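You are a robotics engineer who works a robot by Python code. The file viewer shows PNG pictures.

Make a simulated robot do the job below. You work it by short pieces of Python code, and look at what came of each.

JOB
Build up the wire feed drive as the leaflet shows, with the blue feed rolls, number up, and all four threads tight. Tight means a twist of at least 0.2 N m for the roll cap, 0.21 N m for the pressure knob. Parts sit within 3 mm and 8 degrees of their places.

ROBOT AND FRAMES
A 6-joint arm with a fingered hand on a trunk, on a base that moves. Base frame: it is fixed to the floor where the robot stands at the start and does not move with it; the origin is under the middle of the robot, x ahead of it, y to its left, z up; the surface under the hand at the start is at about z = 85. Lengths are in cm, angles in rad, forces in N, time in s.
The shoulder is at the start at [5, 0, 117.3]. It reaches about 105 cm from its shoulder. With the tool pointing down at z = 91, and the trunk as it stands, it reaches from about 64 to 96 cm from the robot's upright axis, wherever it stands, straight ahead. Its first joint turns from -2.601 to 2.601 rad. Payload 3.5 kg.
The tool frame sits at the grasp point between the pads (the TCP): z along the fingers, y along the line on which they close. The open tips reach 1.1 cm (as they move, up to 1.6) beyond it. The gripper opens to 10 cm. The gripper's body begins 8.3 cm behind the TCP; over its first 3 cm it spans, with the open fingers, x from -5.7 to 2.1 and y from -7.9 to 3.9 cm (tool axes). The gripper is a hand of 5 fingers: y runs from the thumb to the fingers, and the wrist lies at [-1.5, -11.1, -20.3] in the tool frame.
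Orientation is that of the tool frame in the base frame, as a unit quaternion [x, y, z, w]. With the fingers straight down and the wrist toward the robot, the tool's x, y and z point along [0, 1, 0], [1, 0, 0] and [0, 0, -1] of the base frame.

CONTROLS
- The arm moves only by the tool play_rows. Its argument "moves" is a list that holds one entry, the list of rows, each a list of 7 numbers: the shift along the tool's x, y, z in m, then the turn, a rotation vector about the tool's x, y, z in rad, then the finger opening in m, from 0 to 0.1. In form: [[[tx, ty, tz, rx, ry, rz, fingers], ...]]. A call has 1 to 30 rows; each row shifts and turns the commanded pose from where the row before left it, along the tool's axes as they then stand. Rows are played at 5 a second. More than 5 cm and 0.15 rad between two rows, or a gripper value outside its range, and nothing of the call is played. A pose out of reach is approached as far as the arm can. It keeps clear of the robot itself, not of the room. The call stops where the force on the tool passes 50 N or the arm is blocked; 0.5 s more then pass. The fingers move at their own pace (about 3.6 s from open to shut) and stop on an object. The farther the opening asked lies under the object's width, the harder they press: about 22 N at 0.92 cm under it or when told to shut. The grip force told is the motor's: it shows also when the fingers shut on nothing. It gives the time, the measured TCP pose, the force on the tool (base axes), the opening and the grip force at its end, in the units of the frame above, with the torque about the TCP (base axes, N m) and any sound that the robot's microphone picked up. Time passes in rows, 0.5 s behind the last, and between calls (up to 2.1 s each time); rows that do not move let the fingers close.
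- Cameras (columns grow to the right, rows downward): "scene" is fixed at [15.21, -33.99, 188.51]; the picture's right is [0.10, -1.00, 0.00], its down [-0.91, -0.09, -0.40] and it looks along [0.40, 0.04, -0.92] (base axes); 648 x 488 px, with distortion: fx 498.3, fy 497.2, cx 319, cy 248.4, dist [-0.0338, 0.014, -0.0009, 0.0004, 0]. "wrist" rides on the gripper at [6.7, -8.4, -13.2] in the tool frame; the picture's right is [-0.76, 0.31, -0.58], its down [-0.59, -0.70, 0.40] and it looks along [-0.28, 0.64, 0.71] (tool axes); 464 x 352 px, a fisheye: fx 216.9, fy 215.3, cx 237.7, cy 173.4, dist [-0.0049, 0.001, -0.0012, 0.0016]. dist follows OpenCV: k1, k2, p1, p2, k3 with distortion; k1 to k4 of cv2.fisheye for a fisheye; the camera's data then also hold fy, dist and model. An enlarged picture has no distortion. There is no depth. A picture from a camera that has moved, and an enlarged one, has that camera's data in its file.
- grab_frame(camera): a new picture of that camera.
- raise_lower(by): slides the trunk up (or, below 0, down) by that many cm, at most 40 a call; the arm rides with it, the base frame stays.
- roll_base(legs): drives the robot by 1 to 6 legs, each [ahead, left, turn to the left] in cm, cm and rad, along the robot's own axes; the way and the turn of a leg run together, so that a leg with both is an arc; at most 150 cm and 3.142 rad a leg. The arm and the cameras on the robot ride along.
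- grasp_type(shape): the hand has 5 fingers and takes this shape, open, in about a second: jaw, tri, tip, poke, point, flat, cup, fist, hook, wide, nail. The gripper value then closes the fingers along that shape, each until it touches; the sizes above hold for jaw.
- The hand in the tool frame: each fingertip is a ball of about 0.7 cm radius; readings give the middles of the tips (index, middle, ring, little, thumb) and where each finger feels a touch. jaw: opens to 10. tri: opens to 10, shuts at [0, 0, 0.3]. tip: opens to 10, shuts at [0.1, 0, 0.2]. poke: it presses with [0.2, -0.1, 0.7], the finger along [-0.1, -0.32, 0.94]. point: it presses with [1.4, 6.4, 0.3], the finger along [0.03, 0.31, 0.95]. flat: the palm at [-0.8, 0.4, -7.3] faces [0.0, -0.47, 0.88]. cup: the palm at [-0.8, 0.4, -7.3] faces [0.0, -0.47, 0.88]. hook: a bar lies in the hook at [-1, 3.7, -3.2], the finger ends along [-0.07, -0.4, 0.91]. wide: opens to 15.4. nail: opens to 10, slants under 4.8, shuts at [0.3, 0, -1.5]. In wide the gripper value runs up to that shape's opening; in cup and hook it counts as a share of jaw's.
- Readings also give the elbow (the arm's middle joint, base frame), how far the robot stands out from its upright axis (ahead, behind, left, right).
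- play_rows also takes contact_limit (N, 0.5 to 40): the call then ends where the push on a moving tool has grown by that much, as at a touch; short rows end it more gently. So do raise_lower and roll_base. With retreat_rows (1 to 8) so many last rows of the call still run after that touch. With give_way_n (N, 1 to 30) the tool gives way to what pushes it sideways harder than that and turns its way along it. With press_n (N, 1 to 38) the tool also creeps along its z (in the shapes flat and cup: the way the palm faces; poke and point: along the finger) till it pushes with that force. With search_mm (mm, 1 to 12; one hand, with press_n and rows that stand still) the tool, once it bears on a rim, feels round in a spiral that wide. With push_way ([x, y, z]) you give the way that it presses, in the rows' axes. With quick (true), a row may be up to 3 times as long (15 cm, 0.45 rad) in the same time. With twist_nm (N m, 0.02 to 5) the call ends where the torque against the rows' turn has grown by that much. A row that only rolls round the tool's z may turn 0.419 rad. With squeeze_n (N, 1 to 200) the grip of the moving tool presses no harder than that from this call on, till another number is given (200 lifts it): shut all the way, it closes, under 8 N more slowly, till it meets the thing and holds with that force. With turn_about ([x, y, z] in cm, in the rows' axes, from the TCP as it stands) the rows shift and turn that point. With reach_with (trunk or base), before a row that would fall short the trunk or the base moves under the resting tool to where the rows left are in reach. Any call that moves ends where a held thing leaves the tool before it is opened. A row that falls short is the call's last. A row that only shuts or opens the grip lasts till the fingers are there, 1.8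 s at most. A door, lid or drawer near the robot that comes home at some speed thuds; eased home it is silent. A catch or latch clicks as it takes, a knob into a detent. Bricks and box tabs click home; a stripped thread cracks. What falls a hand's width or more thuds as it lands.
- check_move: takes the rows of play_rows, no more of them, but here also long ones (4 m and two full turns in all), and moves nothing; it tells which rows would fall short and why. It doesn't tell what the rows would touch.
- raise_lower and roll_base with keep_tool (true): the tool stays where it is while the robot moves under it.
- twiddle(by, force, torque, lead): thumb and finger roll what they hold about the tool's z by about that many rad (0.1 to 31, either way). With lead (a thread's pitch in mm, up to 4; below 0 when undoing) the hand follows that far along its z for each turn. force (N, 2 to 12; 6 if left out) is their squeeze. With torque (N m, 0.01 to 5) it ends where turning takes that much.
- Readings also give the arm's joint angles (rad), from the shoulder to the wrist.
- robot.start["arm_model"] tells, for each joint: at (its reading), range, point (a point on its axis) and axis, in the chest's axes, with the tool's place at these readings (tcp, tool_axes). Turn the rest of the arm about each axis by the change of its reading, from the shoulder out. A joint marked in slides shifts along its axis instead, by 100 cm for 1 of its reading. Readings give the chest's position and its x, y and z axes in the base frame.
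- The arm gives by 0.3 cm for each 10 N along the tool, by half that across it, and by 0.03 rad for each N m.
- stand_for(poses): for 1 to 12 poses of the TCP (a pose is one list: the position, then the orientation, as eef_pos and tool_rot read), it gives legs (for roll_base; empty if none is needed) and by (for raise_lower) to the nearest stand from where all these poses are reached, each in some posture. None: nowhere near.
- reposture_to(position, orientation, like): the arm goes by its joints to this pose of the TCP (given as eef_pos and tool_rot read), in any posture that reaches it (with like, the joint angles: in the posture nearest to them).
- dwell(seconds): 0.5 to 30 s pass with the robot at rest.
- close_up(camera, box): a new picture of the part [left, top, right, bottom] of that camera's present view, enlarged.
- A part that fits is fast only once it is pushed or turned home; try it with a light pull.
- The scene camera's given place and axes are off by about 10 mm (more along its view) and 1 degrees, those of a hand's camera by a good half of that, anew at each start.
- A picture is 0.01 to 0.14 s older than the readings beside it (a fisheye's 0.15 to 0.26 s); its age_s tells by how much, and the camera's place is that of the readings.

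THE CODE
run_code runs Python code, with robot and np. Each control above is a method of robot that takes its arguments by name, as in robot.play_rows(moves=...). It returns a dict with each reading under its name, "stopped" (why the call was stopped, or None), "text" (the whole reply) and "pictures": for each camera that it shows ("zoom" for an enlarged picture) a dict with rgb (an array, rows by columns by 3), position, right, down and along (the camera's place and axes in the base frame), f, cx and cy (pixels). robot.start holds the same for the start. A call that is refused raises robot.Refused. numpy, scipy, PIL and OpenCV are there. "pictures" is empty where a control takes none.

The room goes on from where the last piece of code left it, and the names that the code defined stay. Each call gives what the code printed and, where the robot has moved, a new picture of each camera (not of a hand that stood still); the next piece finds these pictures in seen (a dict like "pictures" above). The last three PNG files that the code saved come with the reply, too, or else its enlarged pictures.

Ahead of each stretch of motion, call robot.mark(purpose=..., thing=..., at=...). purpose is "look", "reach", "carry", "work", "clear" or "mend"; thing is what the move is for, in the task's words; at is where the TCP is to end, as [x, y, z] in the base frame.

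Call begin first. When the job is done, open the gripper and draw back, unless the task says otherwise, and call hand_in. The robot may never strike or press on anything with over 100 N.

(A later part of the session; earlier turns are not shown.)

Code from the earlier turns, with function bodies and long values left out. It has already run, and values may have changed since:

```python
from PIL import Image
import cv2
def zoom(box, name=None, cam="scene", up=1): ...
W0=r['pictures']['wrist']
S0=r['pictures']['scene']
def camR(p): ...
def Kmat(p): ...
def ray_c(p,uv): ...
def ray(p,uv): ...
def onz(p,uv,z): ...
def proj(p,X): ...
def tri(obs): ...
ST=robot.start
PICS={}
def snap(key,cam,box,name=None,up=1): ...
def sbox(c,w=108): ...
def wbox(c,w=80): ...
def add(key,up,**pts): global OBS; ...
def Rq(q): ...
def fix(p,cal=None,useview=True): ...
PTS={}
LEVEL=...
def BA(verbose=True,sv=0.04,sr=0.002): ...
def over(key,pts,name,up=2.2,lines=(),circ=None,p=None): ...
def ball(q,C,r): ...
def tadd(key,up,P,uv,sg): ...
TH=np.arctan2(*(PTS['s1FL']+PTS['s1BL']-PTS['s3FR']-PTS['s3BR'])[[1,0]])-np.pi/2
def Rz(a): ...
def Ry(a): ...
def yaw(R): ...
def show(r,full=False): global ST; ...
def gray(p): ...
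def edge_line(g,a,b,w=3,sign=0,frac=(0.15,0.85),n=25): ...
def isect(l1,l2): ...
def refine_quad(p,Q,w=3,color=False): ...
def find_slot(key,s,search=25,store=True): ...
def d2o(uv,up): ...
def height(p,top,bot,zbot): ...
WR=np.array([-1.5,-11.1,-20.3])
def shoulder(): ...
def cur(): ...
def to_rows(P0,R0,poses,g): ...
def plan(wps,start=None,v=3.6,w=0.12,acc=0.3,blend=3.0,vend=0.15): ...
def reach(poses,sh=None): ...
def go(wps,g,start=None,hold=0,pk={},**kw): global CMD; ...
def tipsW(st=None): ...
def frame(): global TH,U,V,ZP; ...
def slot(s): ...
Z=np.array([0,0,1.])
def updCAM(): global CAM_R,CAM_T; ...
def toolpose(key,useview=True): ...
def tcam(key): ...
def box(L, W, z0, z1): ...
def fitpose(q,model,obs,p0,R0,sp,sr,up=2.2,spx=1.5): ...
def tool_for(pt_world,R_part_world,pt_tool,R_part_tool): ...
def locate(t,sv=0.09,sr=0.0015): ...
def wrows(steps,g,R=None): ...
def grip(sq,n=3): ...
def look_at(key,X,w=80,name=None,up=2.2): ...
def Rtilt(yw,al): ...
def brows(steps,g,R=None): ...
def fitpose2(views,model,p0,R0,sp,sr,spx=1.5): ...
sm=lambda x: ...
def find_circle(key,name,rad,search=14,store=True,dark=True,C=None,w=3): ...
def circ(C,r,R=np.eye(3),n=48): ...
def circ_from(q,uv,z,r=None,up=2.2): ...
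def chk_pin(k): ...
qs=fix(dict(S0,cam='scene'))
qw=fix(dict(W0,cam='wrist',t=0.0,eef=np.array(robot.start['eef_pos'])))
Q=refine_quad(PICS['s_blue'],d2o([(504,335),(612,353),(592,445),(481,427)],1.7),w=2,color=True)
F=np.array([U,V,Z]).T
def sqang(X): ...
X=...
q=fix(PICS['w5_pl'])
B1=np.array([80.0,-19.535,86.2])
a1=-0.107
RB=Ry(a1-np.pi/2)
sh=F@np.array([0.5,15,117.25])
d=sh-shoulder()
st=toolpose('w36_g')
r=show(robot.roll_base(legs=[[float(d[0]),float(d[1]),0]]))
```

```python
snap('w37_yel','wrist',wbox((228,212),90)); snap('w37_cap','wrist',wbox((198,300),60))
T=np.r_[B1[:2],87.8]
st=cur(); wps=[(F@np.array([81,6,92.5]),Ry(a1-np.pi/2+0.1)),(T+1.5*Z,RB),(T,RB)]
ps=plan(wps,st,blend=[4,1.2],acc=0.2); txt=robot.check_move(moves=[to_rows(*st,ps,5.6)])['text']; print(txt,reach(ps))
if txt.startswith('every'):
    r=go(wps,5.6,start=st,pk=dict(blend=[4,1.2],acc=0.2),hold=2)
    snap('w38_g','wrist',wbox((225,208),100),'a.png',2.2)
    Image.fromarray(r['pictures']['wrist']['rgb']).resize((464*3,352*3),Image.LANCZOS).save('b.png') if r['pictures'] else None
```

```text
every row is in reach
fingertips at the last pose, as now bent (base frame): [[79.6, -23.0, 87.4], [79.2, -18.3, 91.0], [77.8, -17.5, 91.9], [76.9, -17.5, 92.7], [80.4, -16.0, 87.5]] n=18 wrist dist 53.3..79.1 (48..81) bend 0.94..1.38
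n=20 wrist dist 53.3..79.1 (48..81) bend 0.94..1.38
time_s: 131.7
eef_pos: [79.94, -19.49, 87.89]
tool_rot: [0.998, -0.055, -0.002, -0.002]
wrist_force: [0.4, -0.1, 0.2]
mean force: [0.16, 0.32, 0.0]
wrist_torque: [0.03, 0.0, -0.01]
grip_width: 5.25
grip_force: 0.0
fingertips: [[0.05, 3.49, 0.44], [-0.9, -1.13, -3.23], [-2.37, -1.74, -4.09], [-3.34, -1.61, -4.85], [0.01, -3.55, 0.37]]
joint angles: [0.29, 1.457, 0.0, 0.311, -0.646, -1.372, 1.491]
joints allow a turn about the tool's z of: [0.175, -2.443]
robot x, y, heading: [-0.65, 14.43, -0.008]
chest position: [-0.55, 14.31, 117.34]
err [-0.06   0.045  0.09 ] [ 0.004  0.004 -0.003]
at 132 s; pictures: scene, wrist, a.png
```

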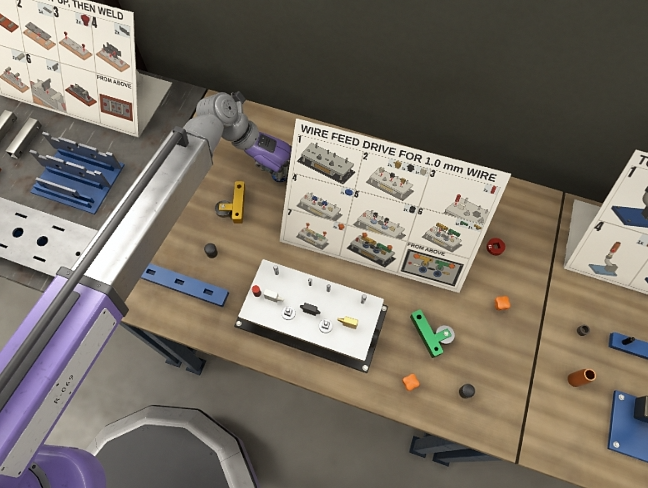

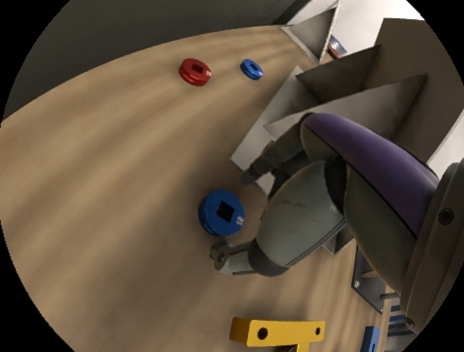

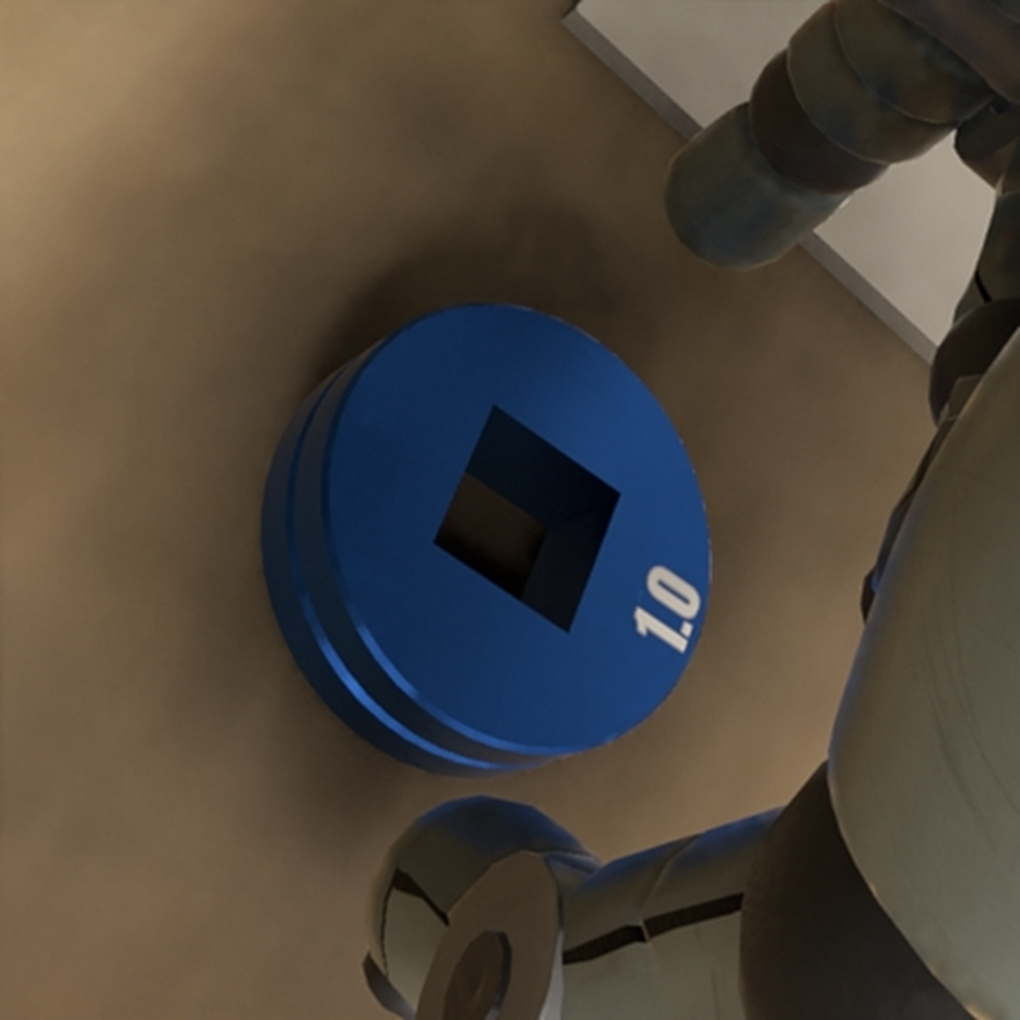

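```python
snap('w38_b2','wrist',wbox((252,69),50),'a.png',2.2)
snap('w38_red','wrist',wbox((196,72),60))
snap('w38_yel','wrist',wbox((280,302),100))
r=robot.grab_frame(camera='wrist'); p=r['pictures']['wrist']; p.update(cam='wrist',eef=np.array(ST['eef_pos']),q=np.array(ST['tool_rot']),t=ST['time_s']); PICS['w38_full']=p
Image.fromarray(p['rgb']).resize((464*3,352*3),Image.LANCZOS).save('b.png')
snap('w38_leaf','wrist',wbox((345,95),190),'c.png',2.2)
add('w38_g',2.2,b1BR=(494,404),b1FR=(621,494),b1FL=(569,633),b1BL=(433,542))
find_circle('w38_yel','yBig',0.52,20); find_circle('w38_yel','ySm',0.44,20)
find_circle('w37_yel','yBig',0.52,20); find_circle('w37_yel','ySm',0.44,20)
BA(sv=0.09); frame(); updCAM(); F=np.array([U,V,Z]).T
X=np.array([PTS['b1'+c] for c in('BL','BR','FR','FL')]); B1=X.mean(0); print(B1,sqang(X))
P,R=toolpose('w38_g'); print(P,'roll in tool',R.T@(B1-P),yaw(R)+np.pi/2)
```

```text
w38_yel yBig score 39 shift [ 2.482 -2.543] dr 1.0
w38_yel ySm score 40 shift [ 1.315 -2.318] dr 0.1
w37_yel yBig score 40 shift [-2.387 -5.538] dr 0.6
w37_yel ySm score 40 shift [-2.276 -8.322] dr 0.1
s_plL rms 0.028 [('studL', np.float64(0.071))]
s_rack2 rms 0.051 [('l2', np.float64(0.146)), ('l3', np.float64(0.068))]
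w0_plR rms 0.028 [('pinR', np.float64(0.069))]
w5_white rms 0.046 [('l3', np.float64(0.077))]
tool w0_green [0.63 5.46 0.05] [-0.095  0.11   0.014]
tool w0_cap [-1.06  5.73  0.47] [-0.133  0.039  0.016]
tool w0_cap [-2.76  5.73  0.03] [-0.072  0.104  0.012]
tool w0_thumb [ 0.   -5.83  0.26] [ 0.068  0.062 -0.024]
tool w2_g [0.85 2.72 0.4 ] [ 0.01  -0.081  0.002]
tool w2_g [-0.89  2.75  0.41] [ 0.001 -0.019  0.001]
tool w2_g [ 0.   -2.86  0.3 ] [ 0.058  0.012 -0.   ]
cost 103.38709829298122
scene [-0.586 -0.306 -1.134  0.002  0.014  0.014] [0.223 0.205 0.151 0.002 0.002 0.001]
wrist [-0.146  0.474  0.302 -0.002  0.004  0.007] [0.046 0.045 0.086 0.001 0.001 0.001]
view 118.8 [ 0.084  0.028  0.005 -0.     0.     0.001]
view 122.3 [-0.021 -0.056  0.012 -0.     0.    -0.   ]
view 127.7 [-0.155 -0.07   0.022 -0.     0.    -0.001]
view 131.7 [ 0.023  0.032 -0.03  -0.    -0.    -0.   ]
TH -14.902578330185104 ZP 91.53859196967151
CAM_T [  6.716  -8.494 -13.23 ] [0.091 0.083 0.09 ] 39
[ 80.032 -19.519  86.206] (np.float64(-0.10990119305310485), array([1.456, 1.464, 1.455, 1.467]))
[ 79.775 -19.399  87.878] roll in tool [0.276 0.096 1.671] -0.10922957602697658
at 132 s; pictures: a.png, b.png, c.png
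```

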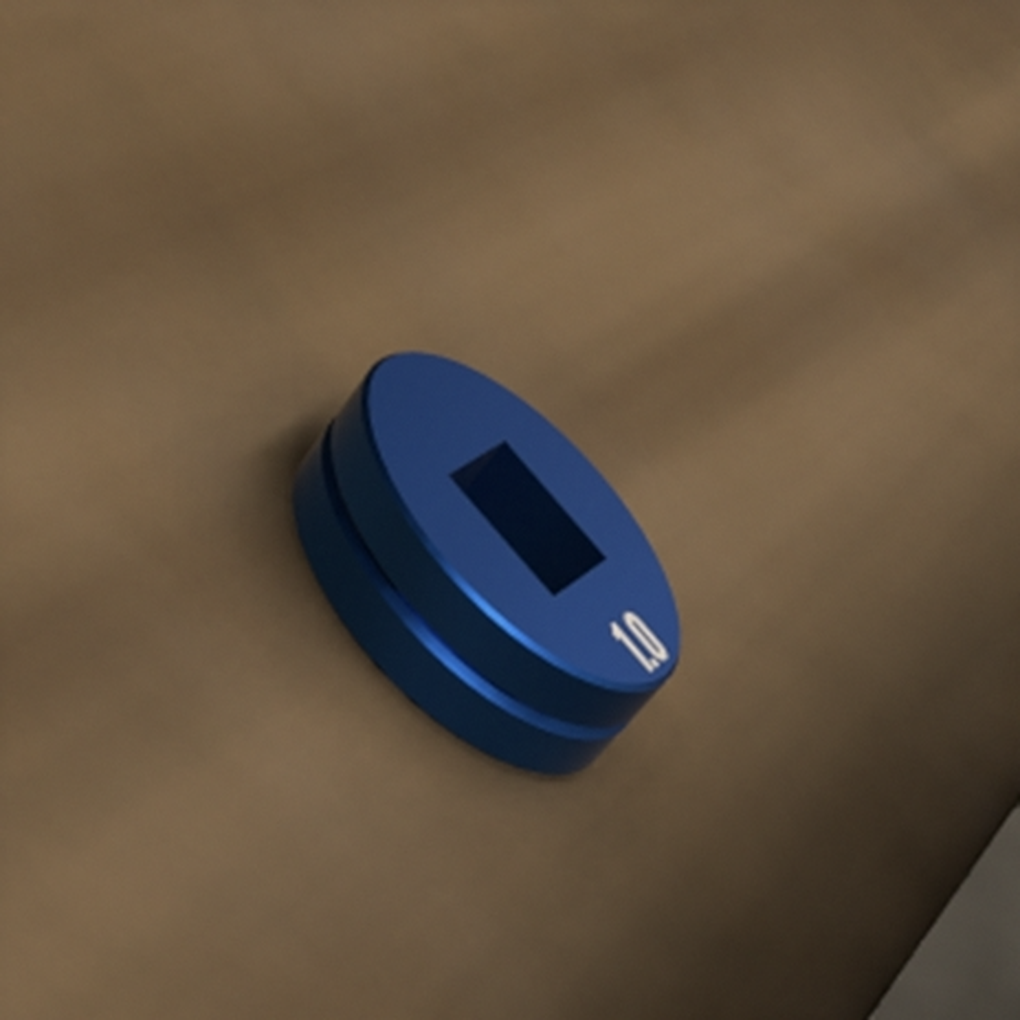

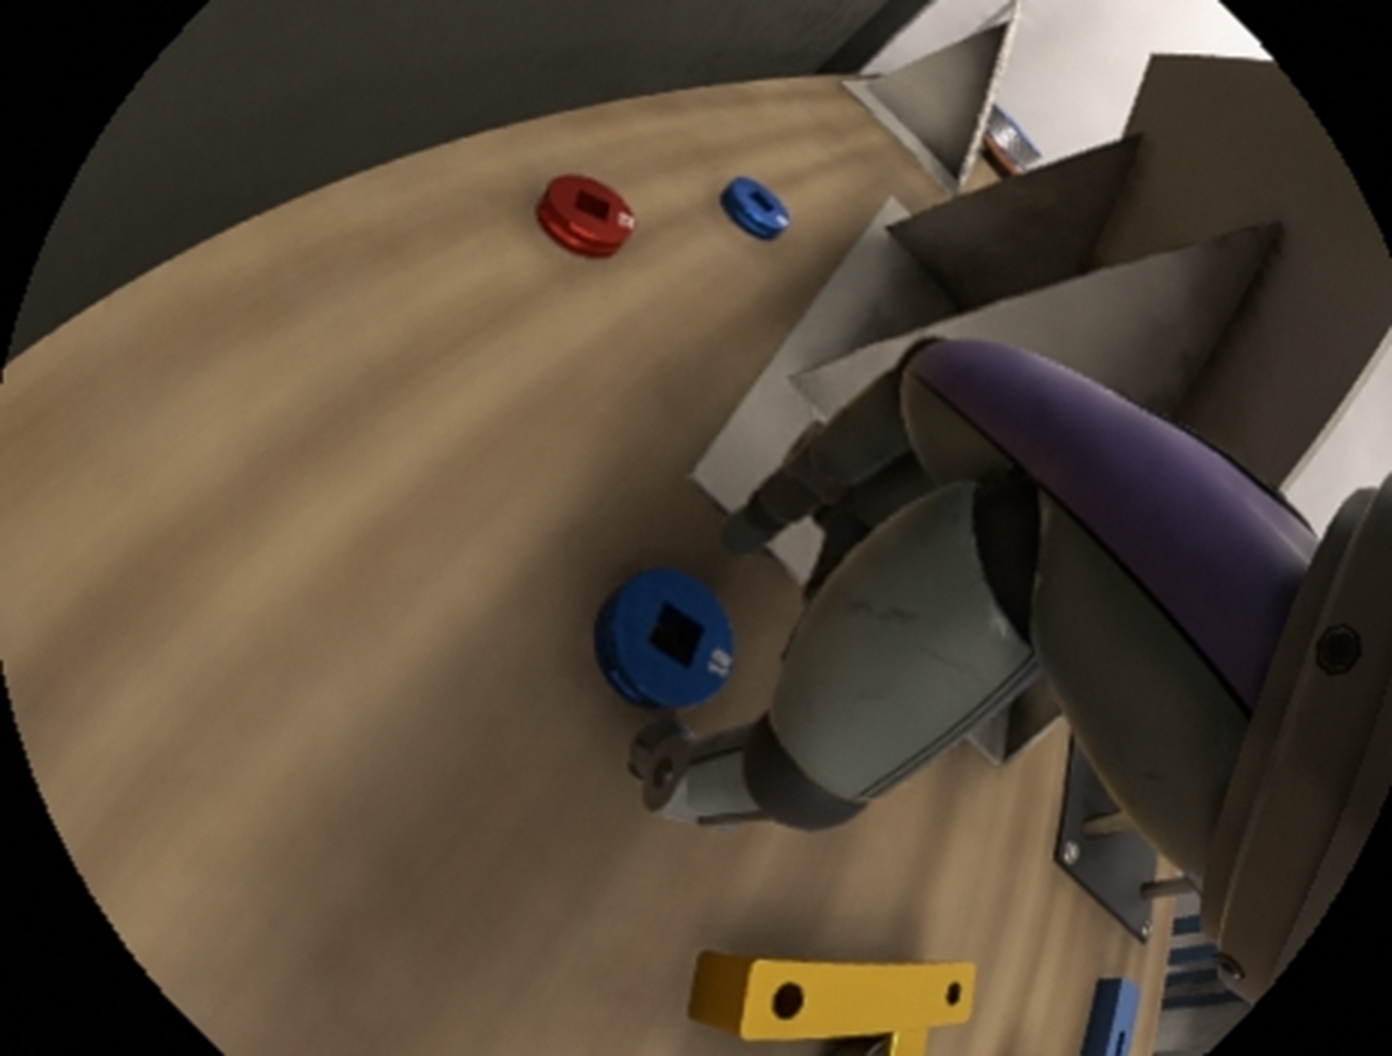

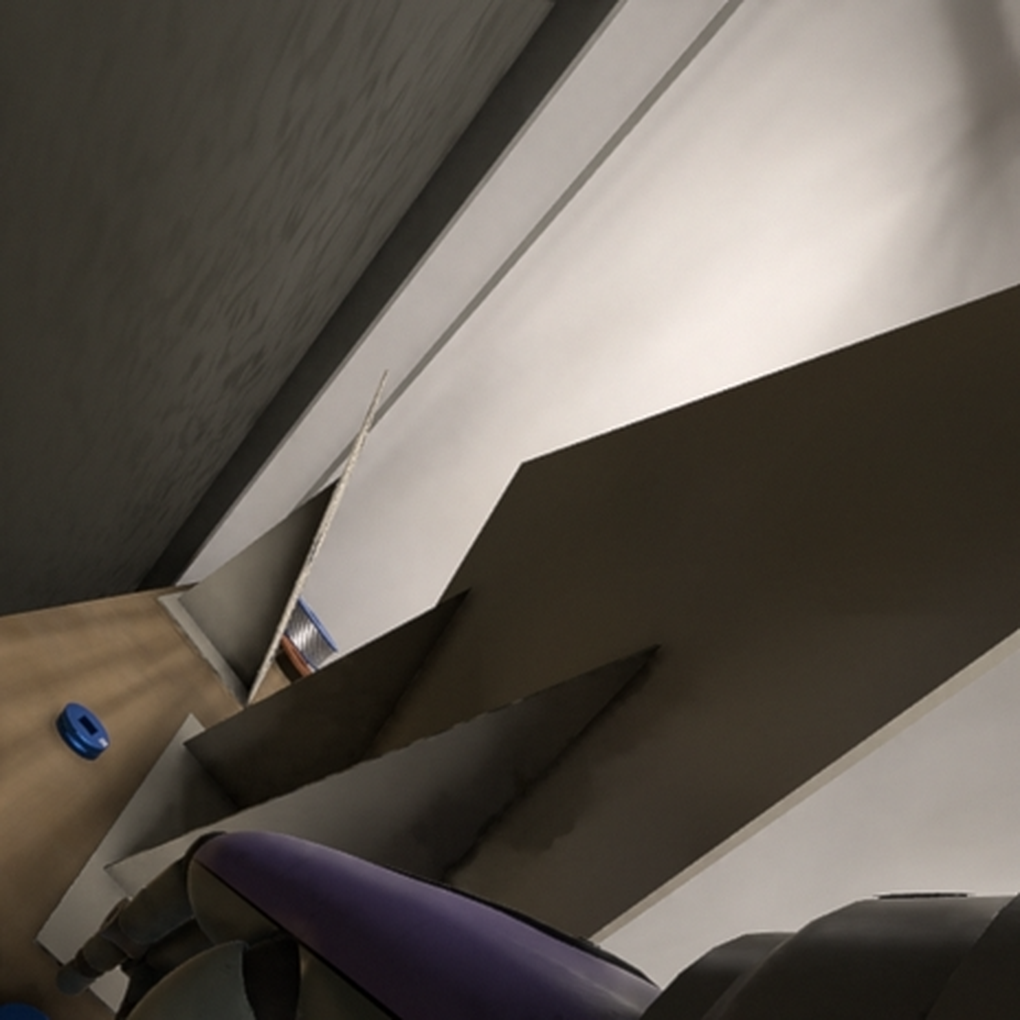

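```python
X2=onz(fix(PICS['w38_b2']),d2o([(507,440),(606,558),(554,596),(449,475)],2.2),86.2); B2=X2.mean(0); print('B2',B2,B2@F,sqang(X2))
st=toolpose('w38_g'); T=B1-RB@np.array([0.05,0.08,0]); T[2]=86.55
r=go([(T+0.6*Z,RB),(T,RB)],5.6,start=st,pk=dict(v=0.7,blend=0.5))
r=show(robot.play_rows(moves=[brows([-0.1*Z]*6,5.6)],contact_limit=2))
snap('w39_g','wrist',wbox((228,205),100),'a.png',2.2)
def find_sq(key,z=None,C=None,a=None,half=0.73,q=None,search=20):
    p=PICS[key]; q=q or fix(p)
    Xs=np.array([C+Rz(a)@np.array([sx*half,sy*half,0]) for sx,sy in((1,1),(1,-1),(-1,-1),(-1,1))])
    Q=proj(q,Xs); g=p['rgb'][...,2].astype(float)
    m=np.zeros(g.shape,np.uint8); cv2.fillPoly(m,[np.round(Q).astype(np.int32)],1)
    ring=cv2.dilate(m,np.ones((7,7),np.uint8))-m; inn=m-cv2.erode(m,np.ones((7,7),np.uint8))
    yi,xi=np.nonzero(inn); yr,xr=np.nonzero(ring); H_,Wd=g.shape
    best=max((g[np.clip(yr+dy,0,H_-1),np.clip(xr+dx,0,Wd-1)].mean()-g[np.clip(yi+dy,0,H_-1),np.clip(xi+dx,0,Wd-1)].mean(),dx,dy) for dy in range(-search,search+1) for dx in range(-search,search+1))
    Q=Q+best[1:]
    for it in range(2):
        L=[edge_line(g,Q[i],Q[(i+1)%4],4 if it==0 else 2) for i in range(4)]
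        Q=np.array([isect(L[i-1],L[i]) for i in range(4)])
    print(key,'square',np.round(best,1)); return Q
Q=find_sq('w39_g',C=B1,a=-0.11); add('w39_g',1,**dict(zip(['b1BL','b1BR','b1FR','b1FL'],Q)))
snap('w39_yel','wrist',wbox((285,302),100)); find_circle('w39_yel','yBig',0.52,20); find_circle('w39_yel','ySm',0.44,20); locate(ST['time_s'])
P,R=toolpose('w39_g'); print(P,'roll in tool',R.T@(B1-P))
```

```text
B2 [ 82.357 -44.624  86.2  ] [ 91.063 -21.943  86.2  ] (np.float64(-0.2785434879562202), array([1.452, 1.444, 1.46 , 1.491]))
n=5 wrist dist 79.0..79.2 (48..81) bend 1.35..1.37
time_s: 133.1
eef_pos: [80.39, -19.61, 86.45]
tool_rot: [0.998, -0.056, 0.002, -0.003]
wrist_force: [0.0, -0.9, 0.7]
wrist_torque: [0.02, 0.04, -0.01]
grip_width: 5.25
grip_force: 0.0
fingertips: [[0.05, 3.49, 0.44], [-0.9, -1.13, -3.23], [-2.37, -1.74, -4.09], [-3.34, -1.61, -4.85], [0.01, -3.55, 0.37]]
joint angles: [0.291, 1.44, 0.0, 0.314, -0.646, -1.351, 1.504]
joints allow a turn about the tool's z of: [0.175, -2.443]
robot x, y, heading: [-0.65, 14.43, -0.008]
chest position: [-0.55, 14.31, 117.34]
err [ 0.399 -0.176 -0.1  ] [ 0.006 -0.004 -0.005]
time_s: 134.6
eef_pos: [80.27, -19.54, 86.09]
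tool_rot: [0.998, -0.056, 0.002, -0.003]
wrist_force: [-0.4, 0.5, 1.4]
wrist_torque: [0.04, 0.01, 0.04]
grip_width: 5.27
grip_force: 0.0
fingertips: [[0.05, 3.49, 0.44], [-0.9, -1.13, -3.23], [-2.37, -1.74, -4.09], [-3.34, -1.61, -4.85], [0.01, -3.55, 0.37]]
touch: [-, -, -, -, [0.39, -3.81, 1.16]]
joint angles: [0.291, 1.436, 0.0, 0.314, -0.644, -1.349, 1.506]
joints allow a turn about the tool's z of: [0.175, -2.443]
robot x, y, heading: [-0.65, 14.43, -0.008]
chest position: [-0.56, 14.31, 117.34]
stopped in row 5: the force on the tool changed by as much as was asked; the commanded pose now lies on the row's line, as far along as the tool got
w39_g square [ 59.2   1.  -13. ]
w39_yel yBig score 40 shift [  0.952 -10.248] dr 1.0
w39_yel ySm score 40 shift [ 0.479 -8.382] dr 0.0
view 134.6 [-0.101  0.182 -0.109  0.     0.     0.   ] cost 3.3 6
[ 80.039 -19.491  86.176] roll in tool [-0.003  0.029 -0.031]
at 135 s; pictures: scene, wrist, a.png
```

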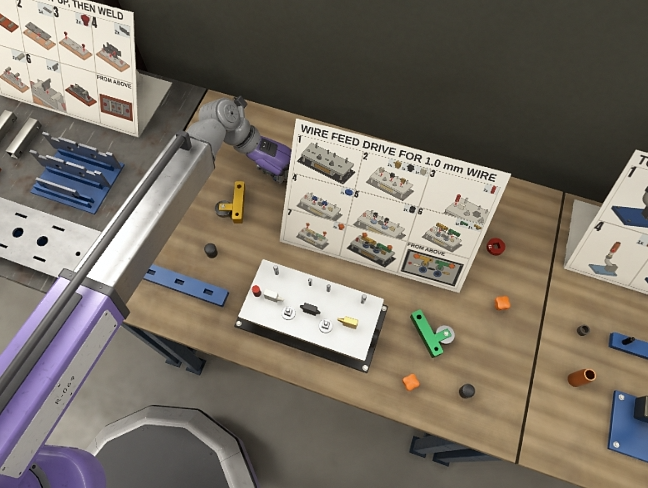

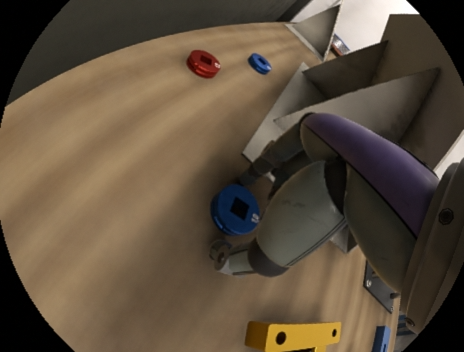

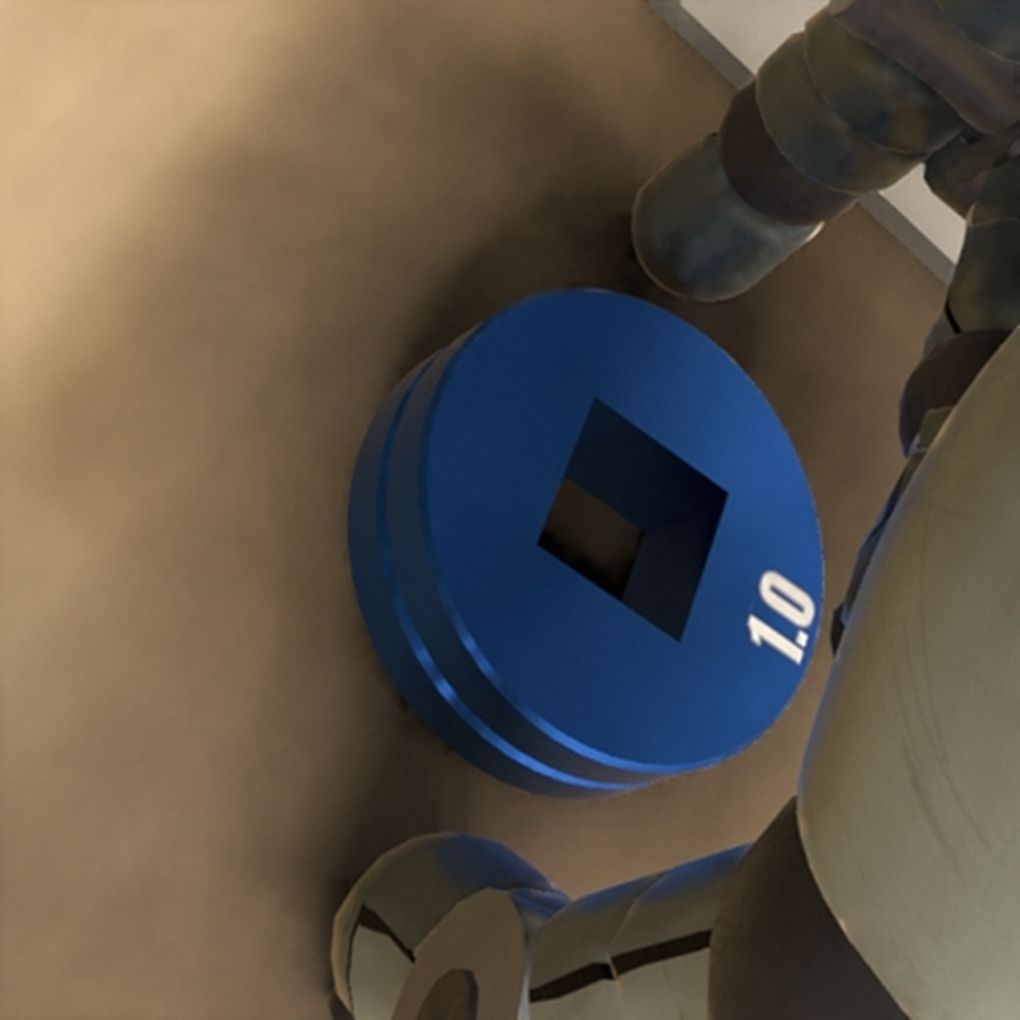

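```python
snap('w39_b2','wrist',wbox((260,63),50))
st=toolpose('w39_g')
r=show(robot.play_rows(moves=[[[0,0,0,0,0,0,0.0]]*3],squeeze_n=7,press_n=1.5))
SL=PTS['shL']; SR=PTS['shR']
robot.mark(purpose="carry",thing="first blue feed roll",at=[SL[0],SL[1],93.3])
r=show(robot.play_rows(moves=[[[0,0,-d/100,0,0,0,0.0] for d in (0.2,0.4,0.5,0.4)]]))
snap('w40_g','wrist',wbox((228,205),100),'a.png',2.2)
```

```text
time_s: 136.9
eef_pos: [80.26, -19.51, 86.13]
tool_rot: [0.999, -0.054, 0.003, 0.001]
wrist_force: [0.0, 0.8, 3.0]
mean force: [0.08, 0.23, 1.45]
wrist_torque: [0.04, -0.02, 0.01]
grip_width: 3.35
grip_force: 6.7
fingertips: [[0.1, 2.06, 0.4], [-0.8, -1.54, -4.4], [-2.32, -1.97, -5.15], [-3.12, -1.8, -6.13], [-0.04, -2.82, 0.27]]
touch: [[0.01, 1.71, 0.32], -, -, -, [0.08, -2.51, 0.47]]
joint angles: [0.29, 1.435, 0.0, 0.314, -0.653, -1.347, 1.511]
joints allow a turn about the tool's z of: [0.175, -2.443]
robot x, y, heading: [-0.65, 14.43, -0.008]
chest position: [-0.58, 14.33, 117.35]
time_s: 138.2
eef_pos: [79.95, -19.6, 87.64]
tool_rot: [0.999, -0.054, 0.003, 0.002]
wrist_force: [0.1, 0.4, -0.8]
wrist_torque: [-0.03, 0.04, 0.0]
grip_width: 3.3
grip_force: 7.1
fingertips: [[0.1, 2.06, 0.4], [-0.82, -1.49, -4.85], [-2.25, -2.03, -5.56], [-3.24, -1.63, -6.27], [-0.04, -2.82, 0.27]]
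touch: [[-0.04, 1.75, 0.36], -, -, -, [-0.04, -2.34, 0.25]]
joint angles: [0.291, 1.454, 0.0, 0.311, -0.651, -1.361, 1.499]
joints allow a turn about the tool's z of: [0.175, -2.443]
robot x, y, heading: [-0.65, 14.43, -0.008]
chest position: [-0.55, 14.31, 117.34]
at 138 s; pictures: scene, wrist, a.png
```

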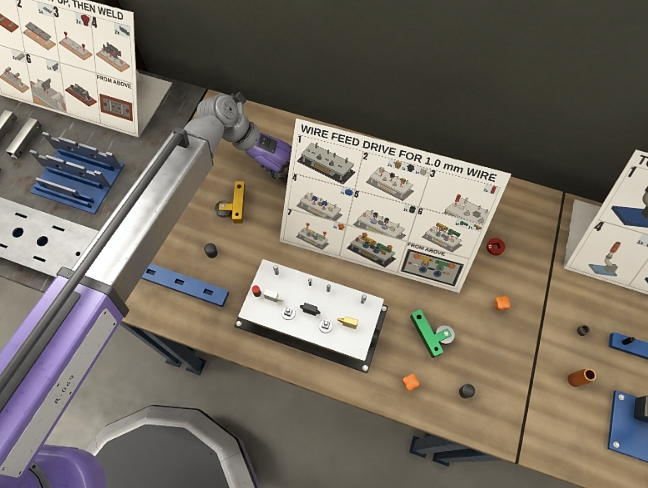

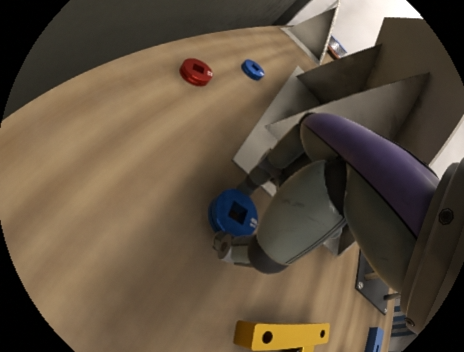

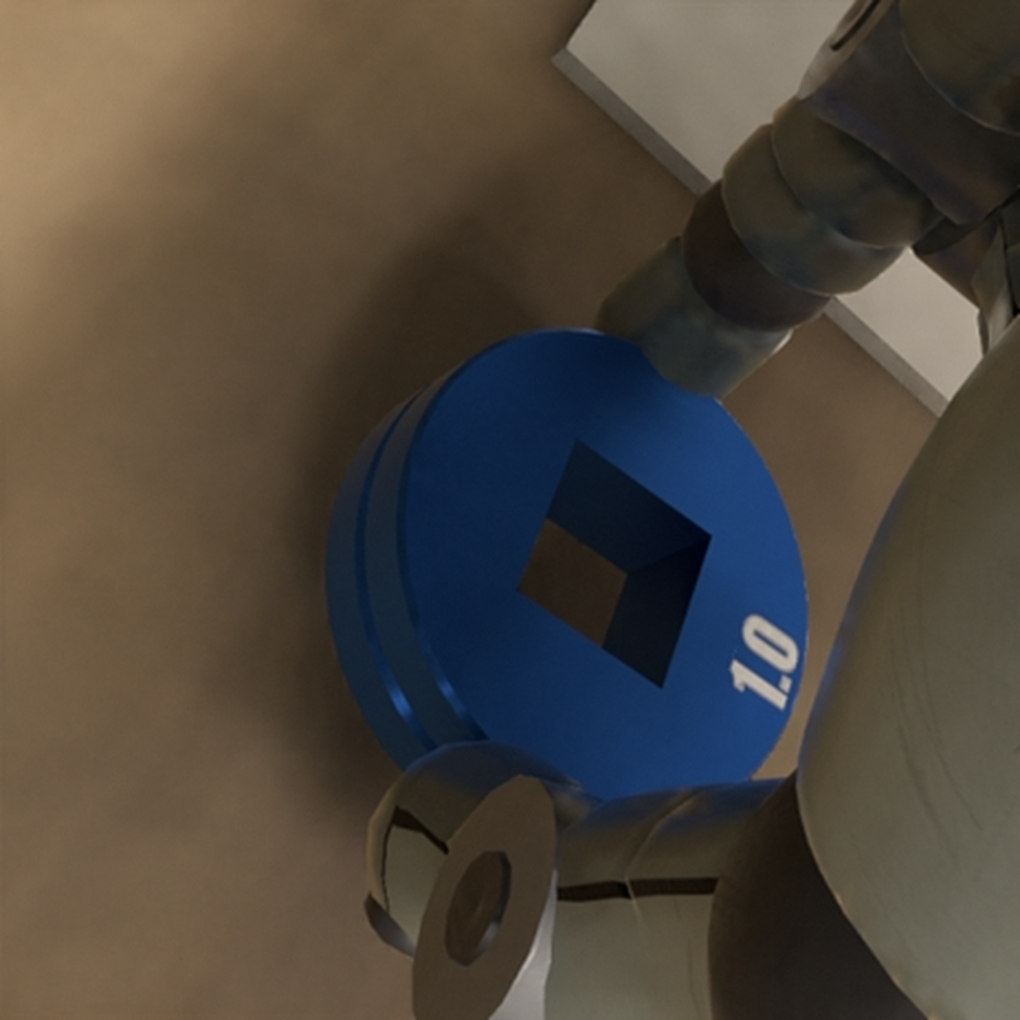

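```python
snap('s40_arm','scene',[110,85,310,235],'a.png',1.7)
snap('s40_base','scene',[0,290,280,488],'b.png',1.7)
snap('w40_b2','wrist',wbox((252,69),50))
P,R=cur(); Wp=P+R@WR; sh=shoulder(); d=(Wp-sh)/np.linalg.norm(Wp-sh)
over('s40_arm',[Wp-d*s for s in (0,5,10,15,20,25,30)]+[Wp+R@np.array([0,.6016,.7988])*s for s in (5,10,15)],'a.png',up=1.7)
print(Wp,sh,PICS['s40_arm']['f'])
```

```text
[ 79.538  -8.315 107.889] [  4.49   14.296 117.334] 1600.4
at 138 s; pictures: b.png, a.png
```

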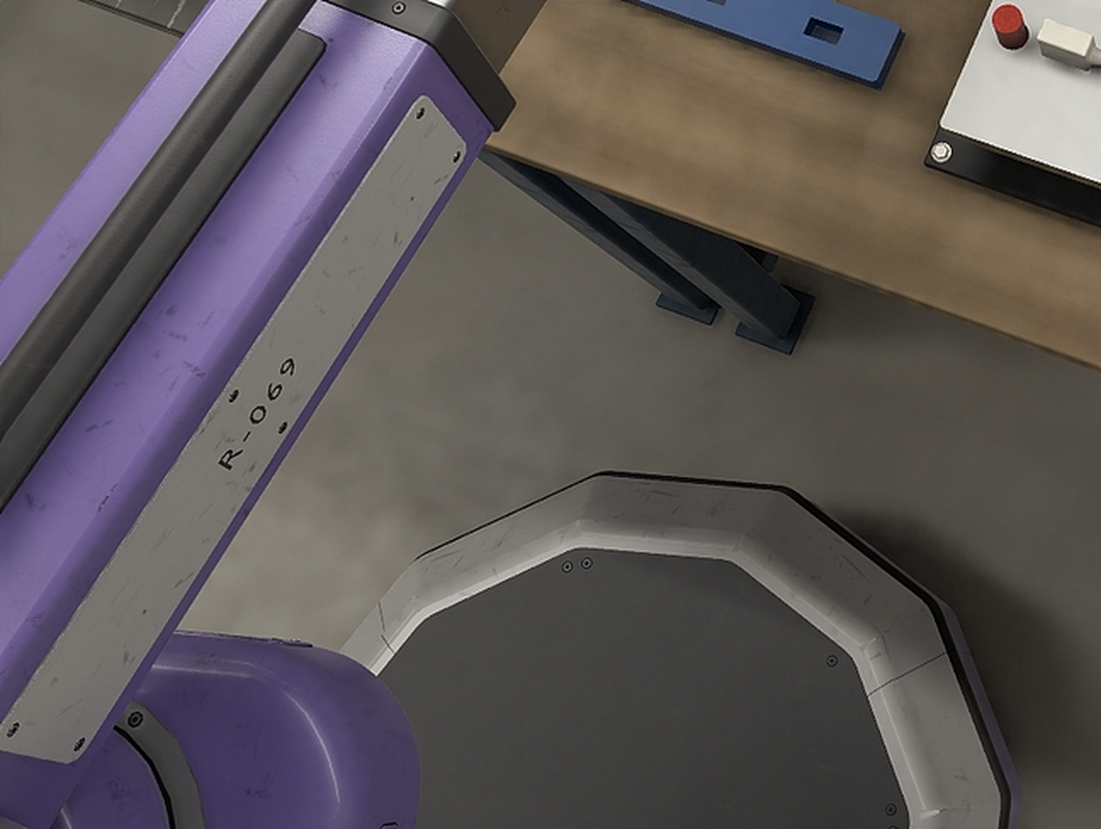

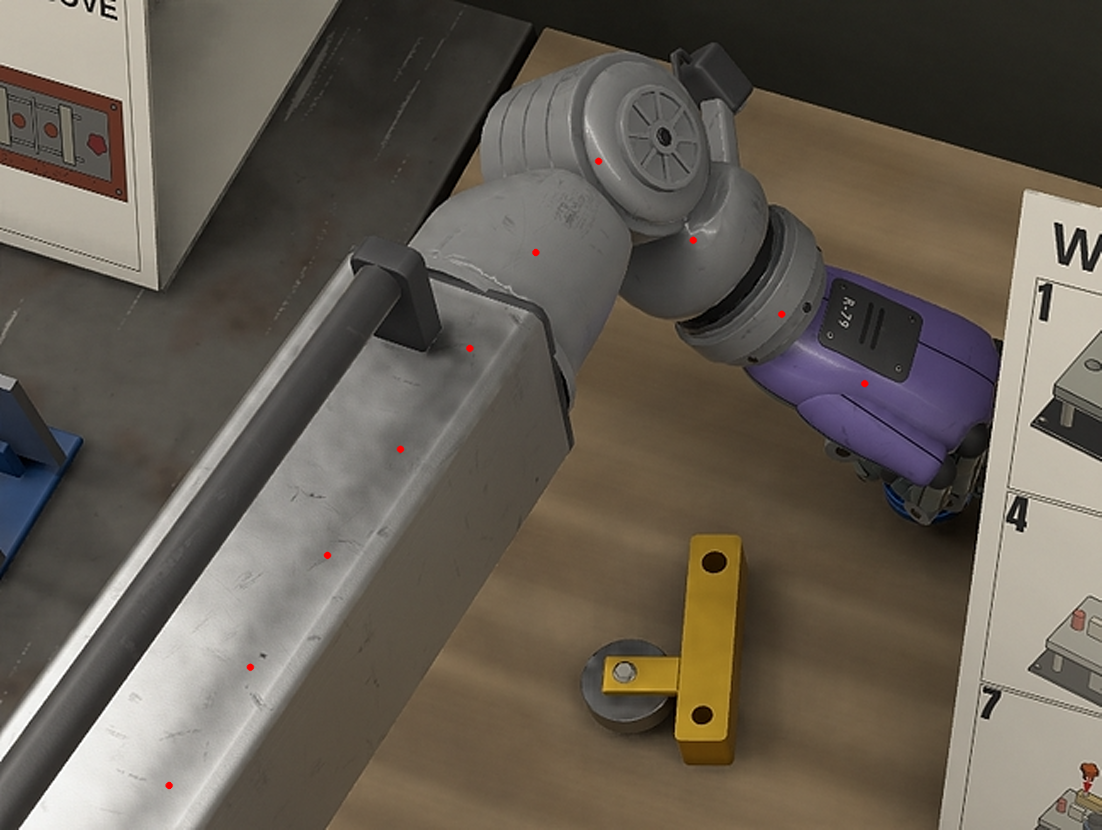

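```python
print('leg feet',onz(fix(PICS['s40_base']),d2o([(735,333),(793,353),(815,296),(655,305),(712,324)],1.7),0.5)@F)
print('leg bottom',onz(fix(PICS['s40_base']),d2o([(748,325),(785,338),(800,300)],1.7),1)@F)
RM={k:np.array(v,float) for k,v in dict(BL=(.73,.73,0),BR=(-.73,.73,0),FR=(-.73,-.73,0),FL=(.73,-.73,0),bBR=(-.73,.73,1.2)).items()}
pr,Rr=fitpose(tcam('w40_g'),RM,dict(BL=(578,440),BR=(711,536),FR=(662,689),FL=(518,589),bBR=(627,573)),np.array([0,-0.3,-0.03]),np.eye(3),[.3,.3,.03],0.05)
RS=Ry(TH-np.pi/2)
tg=tool_for(SL+(1.2+0.45)*Z,RS,pr,Rr)
st=((toolpose('w40_g')[0]+cur()[0])/2,cur()[1])
wps=[(F@np.array([79,7.5,93.5]),st[1]),(F@np.array([58,7,97.6]),RS),(np.r_[tg[0][:2],97.4],tg[1]),tg]
pk=dict(blend=[4,7,1.0],acc=0.15,v=3.0,vend=0.1)
ps=plan(wps,st,**pk); txt=robot.check_move(moves=[to_rows(*st,ps,0)])['text']; print(txt,reach(ps))
if txt.startswith('every'):
    r=go(wps,0.0,start=st,pk=pk,hold=2)
    snap('w41_g','wrist',wbox((222,210),100),'a.png',2.2)
```

```text
leg feet [[38.61  28.699  0.5  ]
 [38.741 22.597  0.5  ]
 [44.445 22.886  0.5  ]
 [38.463 37.211  0.5  ]
 [38.65  31.176  0.5  ]]
leg bottom [[39.681 27.694  1.   ]
 [39.741 23.792  1.   ]
 [43.549 23.964  1.   ]]
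fit px [-0.2 -0.8  0.6 -0.1 -0.   0.1 -0.1  0.4 -0.2  0.3] d [ 0.008 -0.104  0.004  0.001  0.009  0.001]
every row is in reach
fingertips at the last pose, as now bent (base frame): [[42.8, -28.2, 95.7], [43.0, -24.5, 101.0], [41.7, -23.7, 101.6], [40.8, -23.7, 102.4], [44.1, -23.5, 95.8]] n=25 wrist dist 49.8..78.7 (48..81) bend 1.34..1.58
n=27 wrist dist 49.8..78.7 (48..81) bend 1.34..1.58
time_s: 143.6
eef_pos: [43.31, -26.32, 96.02]
tool_rot: [0.992, -0.126, -0.005, -0.002]
wrist_force: [-0.5, 0.5, -0.8]
mean force: [-0.16, -0.22, -0.87]
wrist_torque: [0.04, 0.0, 0.0]
grip_width: 3.14
grip_force: 7.7
fingertips: [[0.1, 2.06, 0.4], [-0.82, -1.49, -4.85], [-2.25, -2.03, -5.56], [-3.24, -1.63, -6.27], [-0.16, -2.83, 0.29]]
touch: [[0.0, 1.69, 0.42], -, -, -, [0.04, -2.3, 0.3]]
joint angles: [0.628, 1.553, 0.0, 0.021, -0.614, -1.34, 1.271]
joints allow a turn about the tool's z of: [1.047, -0.175]
robot x, y, heading: [-0.65, 14.43, -0.008]
chest position: [-0.59, 14.41, 117.27]
err [ 0.142 -0.22  -0.021] [0.004 0.    0.007]
at 144 s; pictures: scene, wrist, a.png
```

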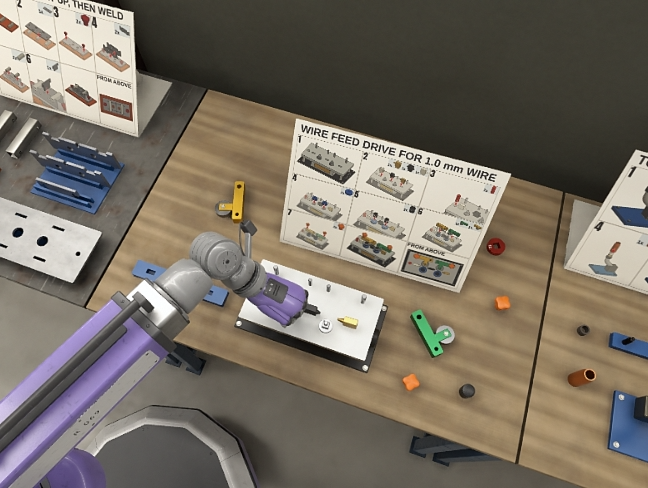

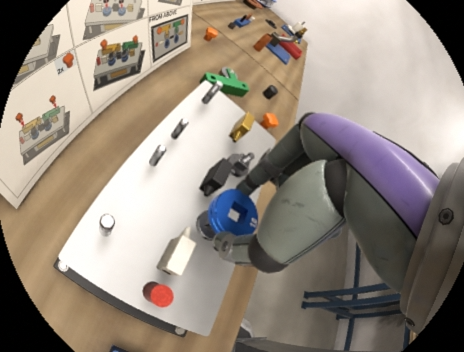

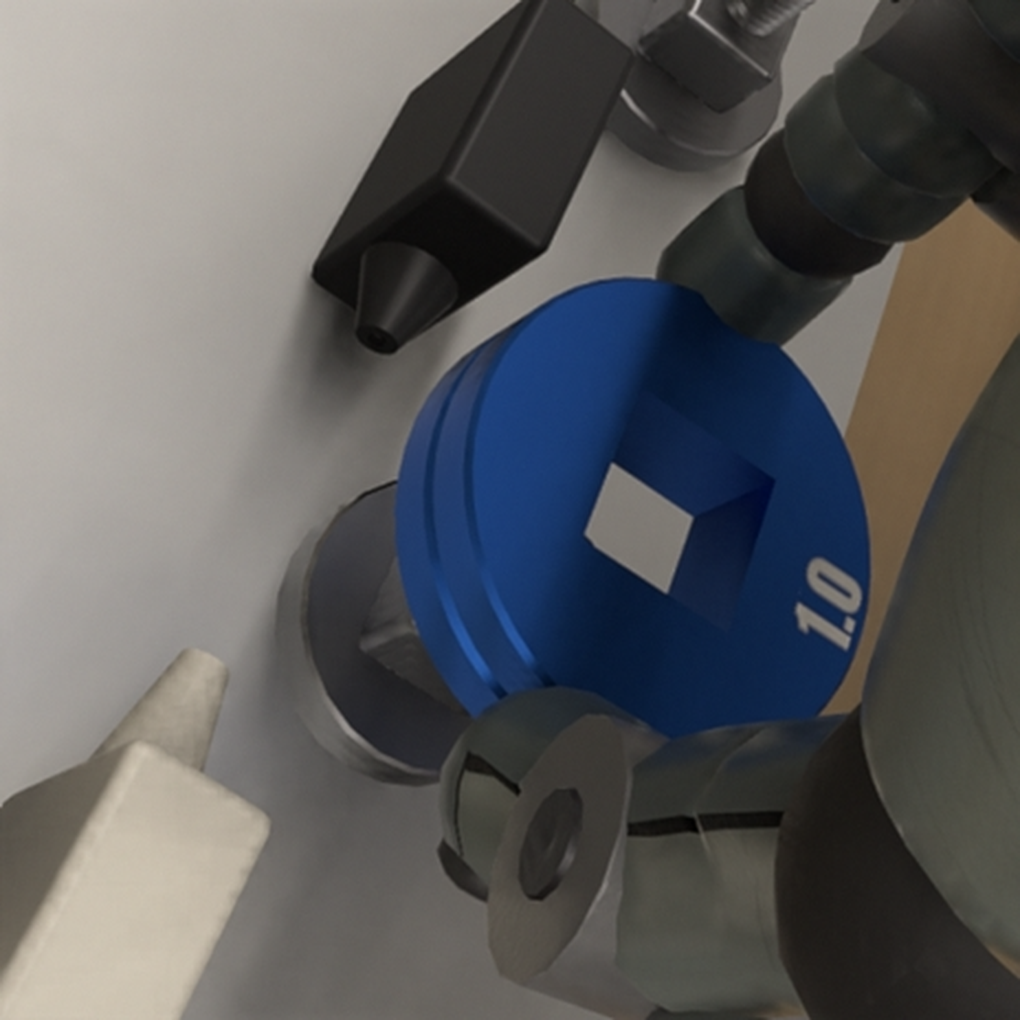

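```python
snap('w41_p','wrist',wbox((145,180),130),'a.png',2.2)
snap('w41_q','wrist',wbox((225,120),100),'b.png',2.2)
im=PICS['w41_g']['rgb'].astype(float); im=np.clip(im*1.8,0,255).astype(np.uint8); Image.fromarray(im).resize((1020,1020),Image.LANCZOS).save('c.png')
for k,ns in (('w41_p',['studL','pinL','pinR']),('w41_q',['studR','shR','pinR'])):
    for n in ns: print(k,n,(proj(fix(PICS[k]),PTS[n])+.5)*2.2-.5)
```

```text
w41_p studL [318.873 795.617]
w41_p pinL [735.171 310.732]
w41_p pinR [872.47  146.356]
w41_q studR [476.132 192.779]
w41_q shR [783.78  893.164]
w41_q pinR [161.369 569.368]
at 144 s; pictures: a.png, b.png, c.png
```

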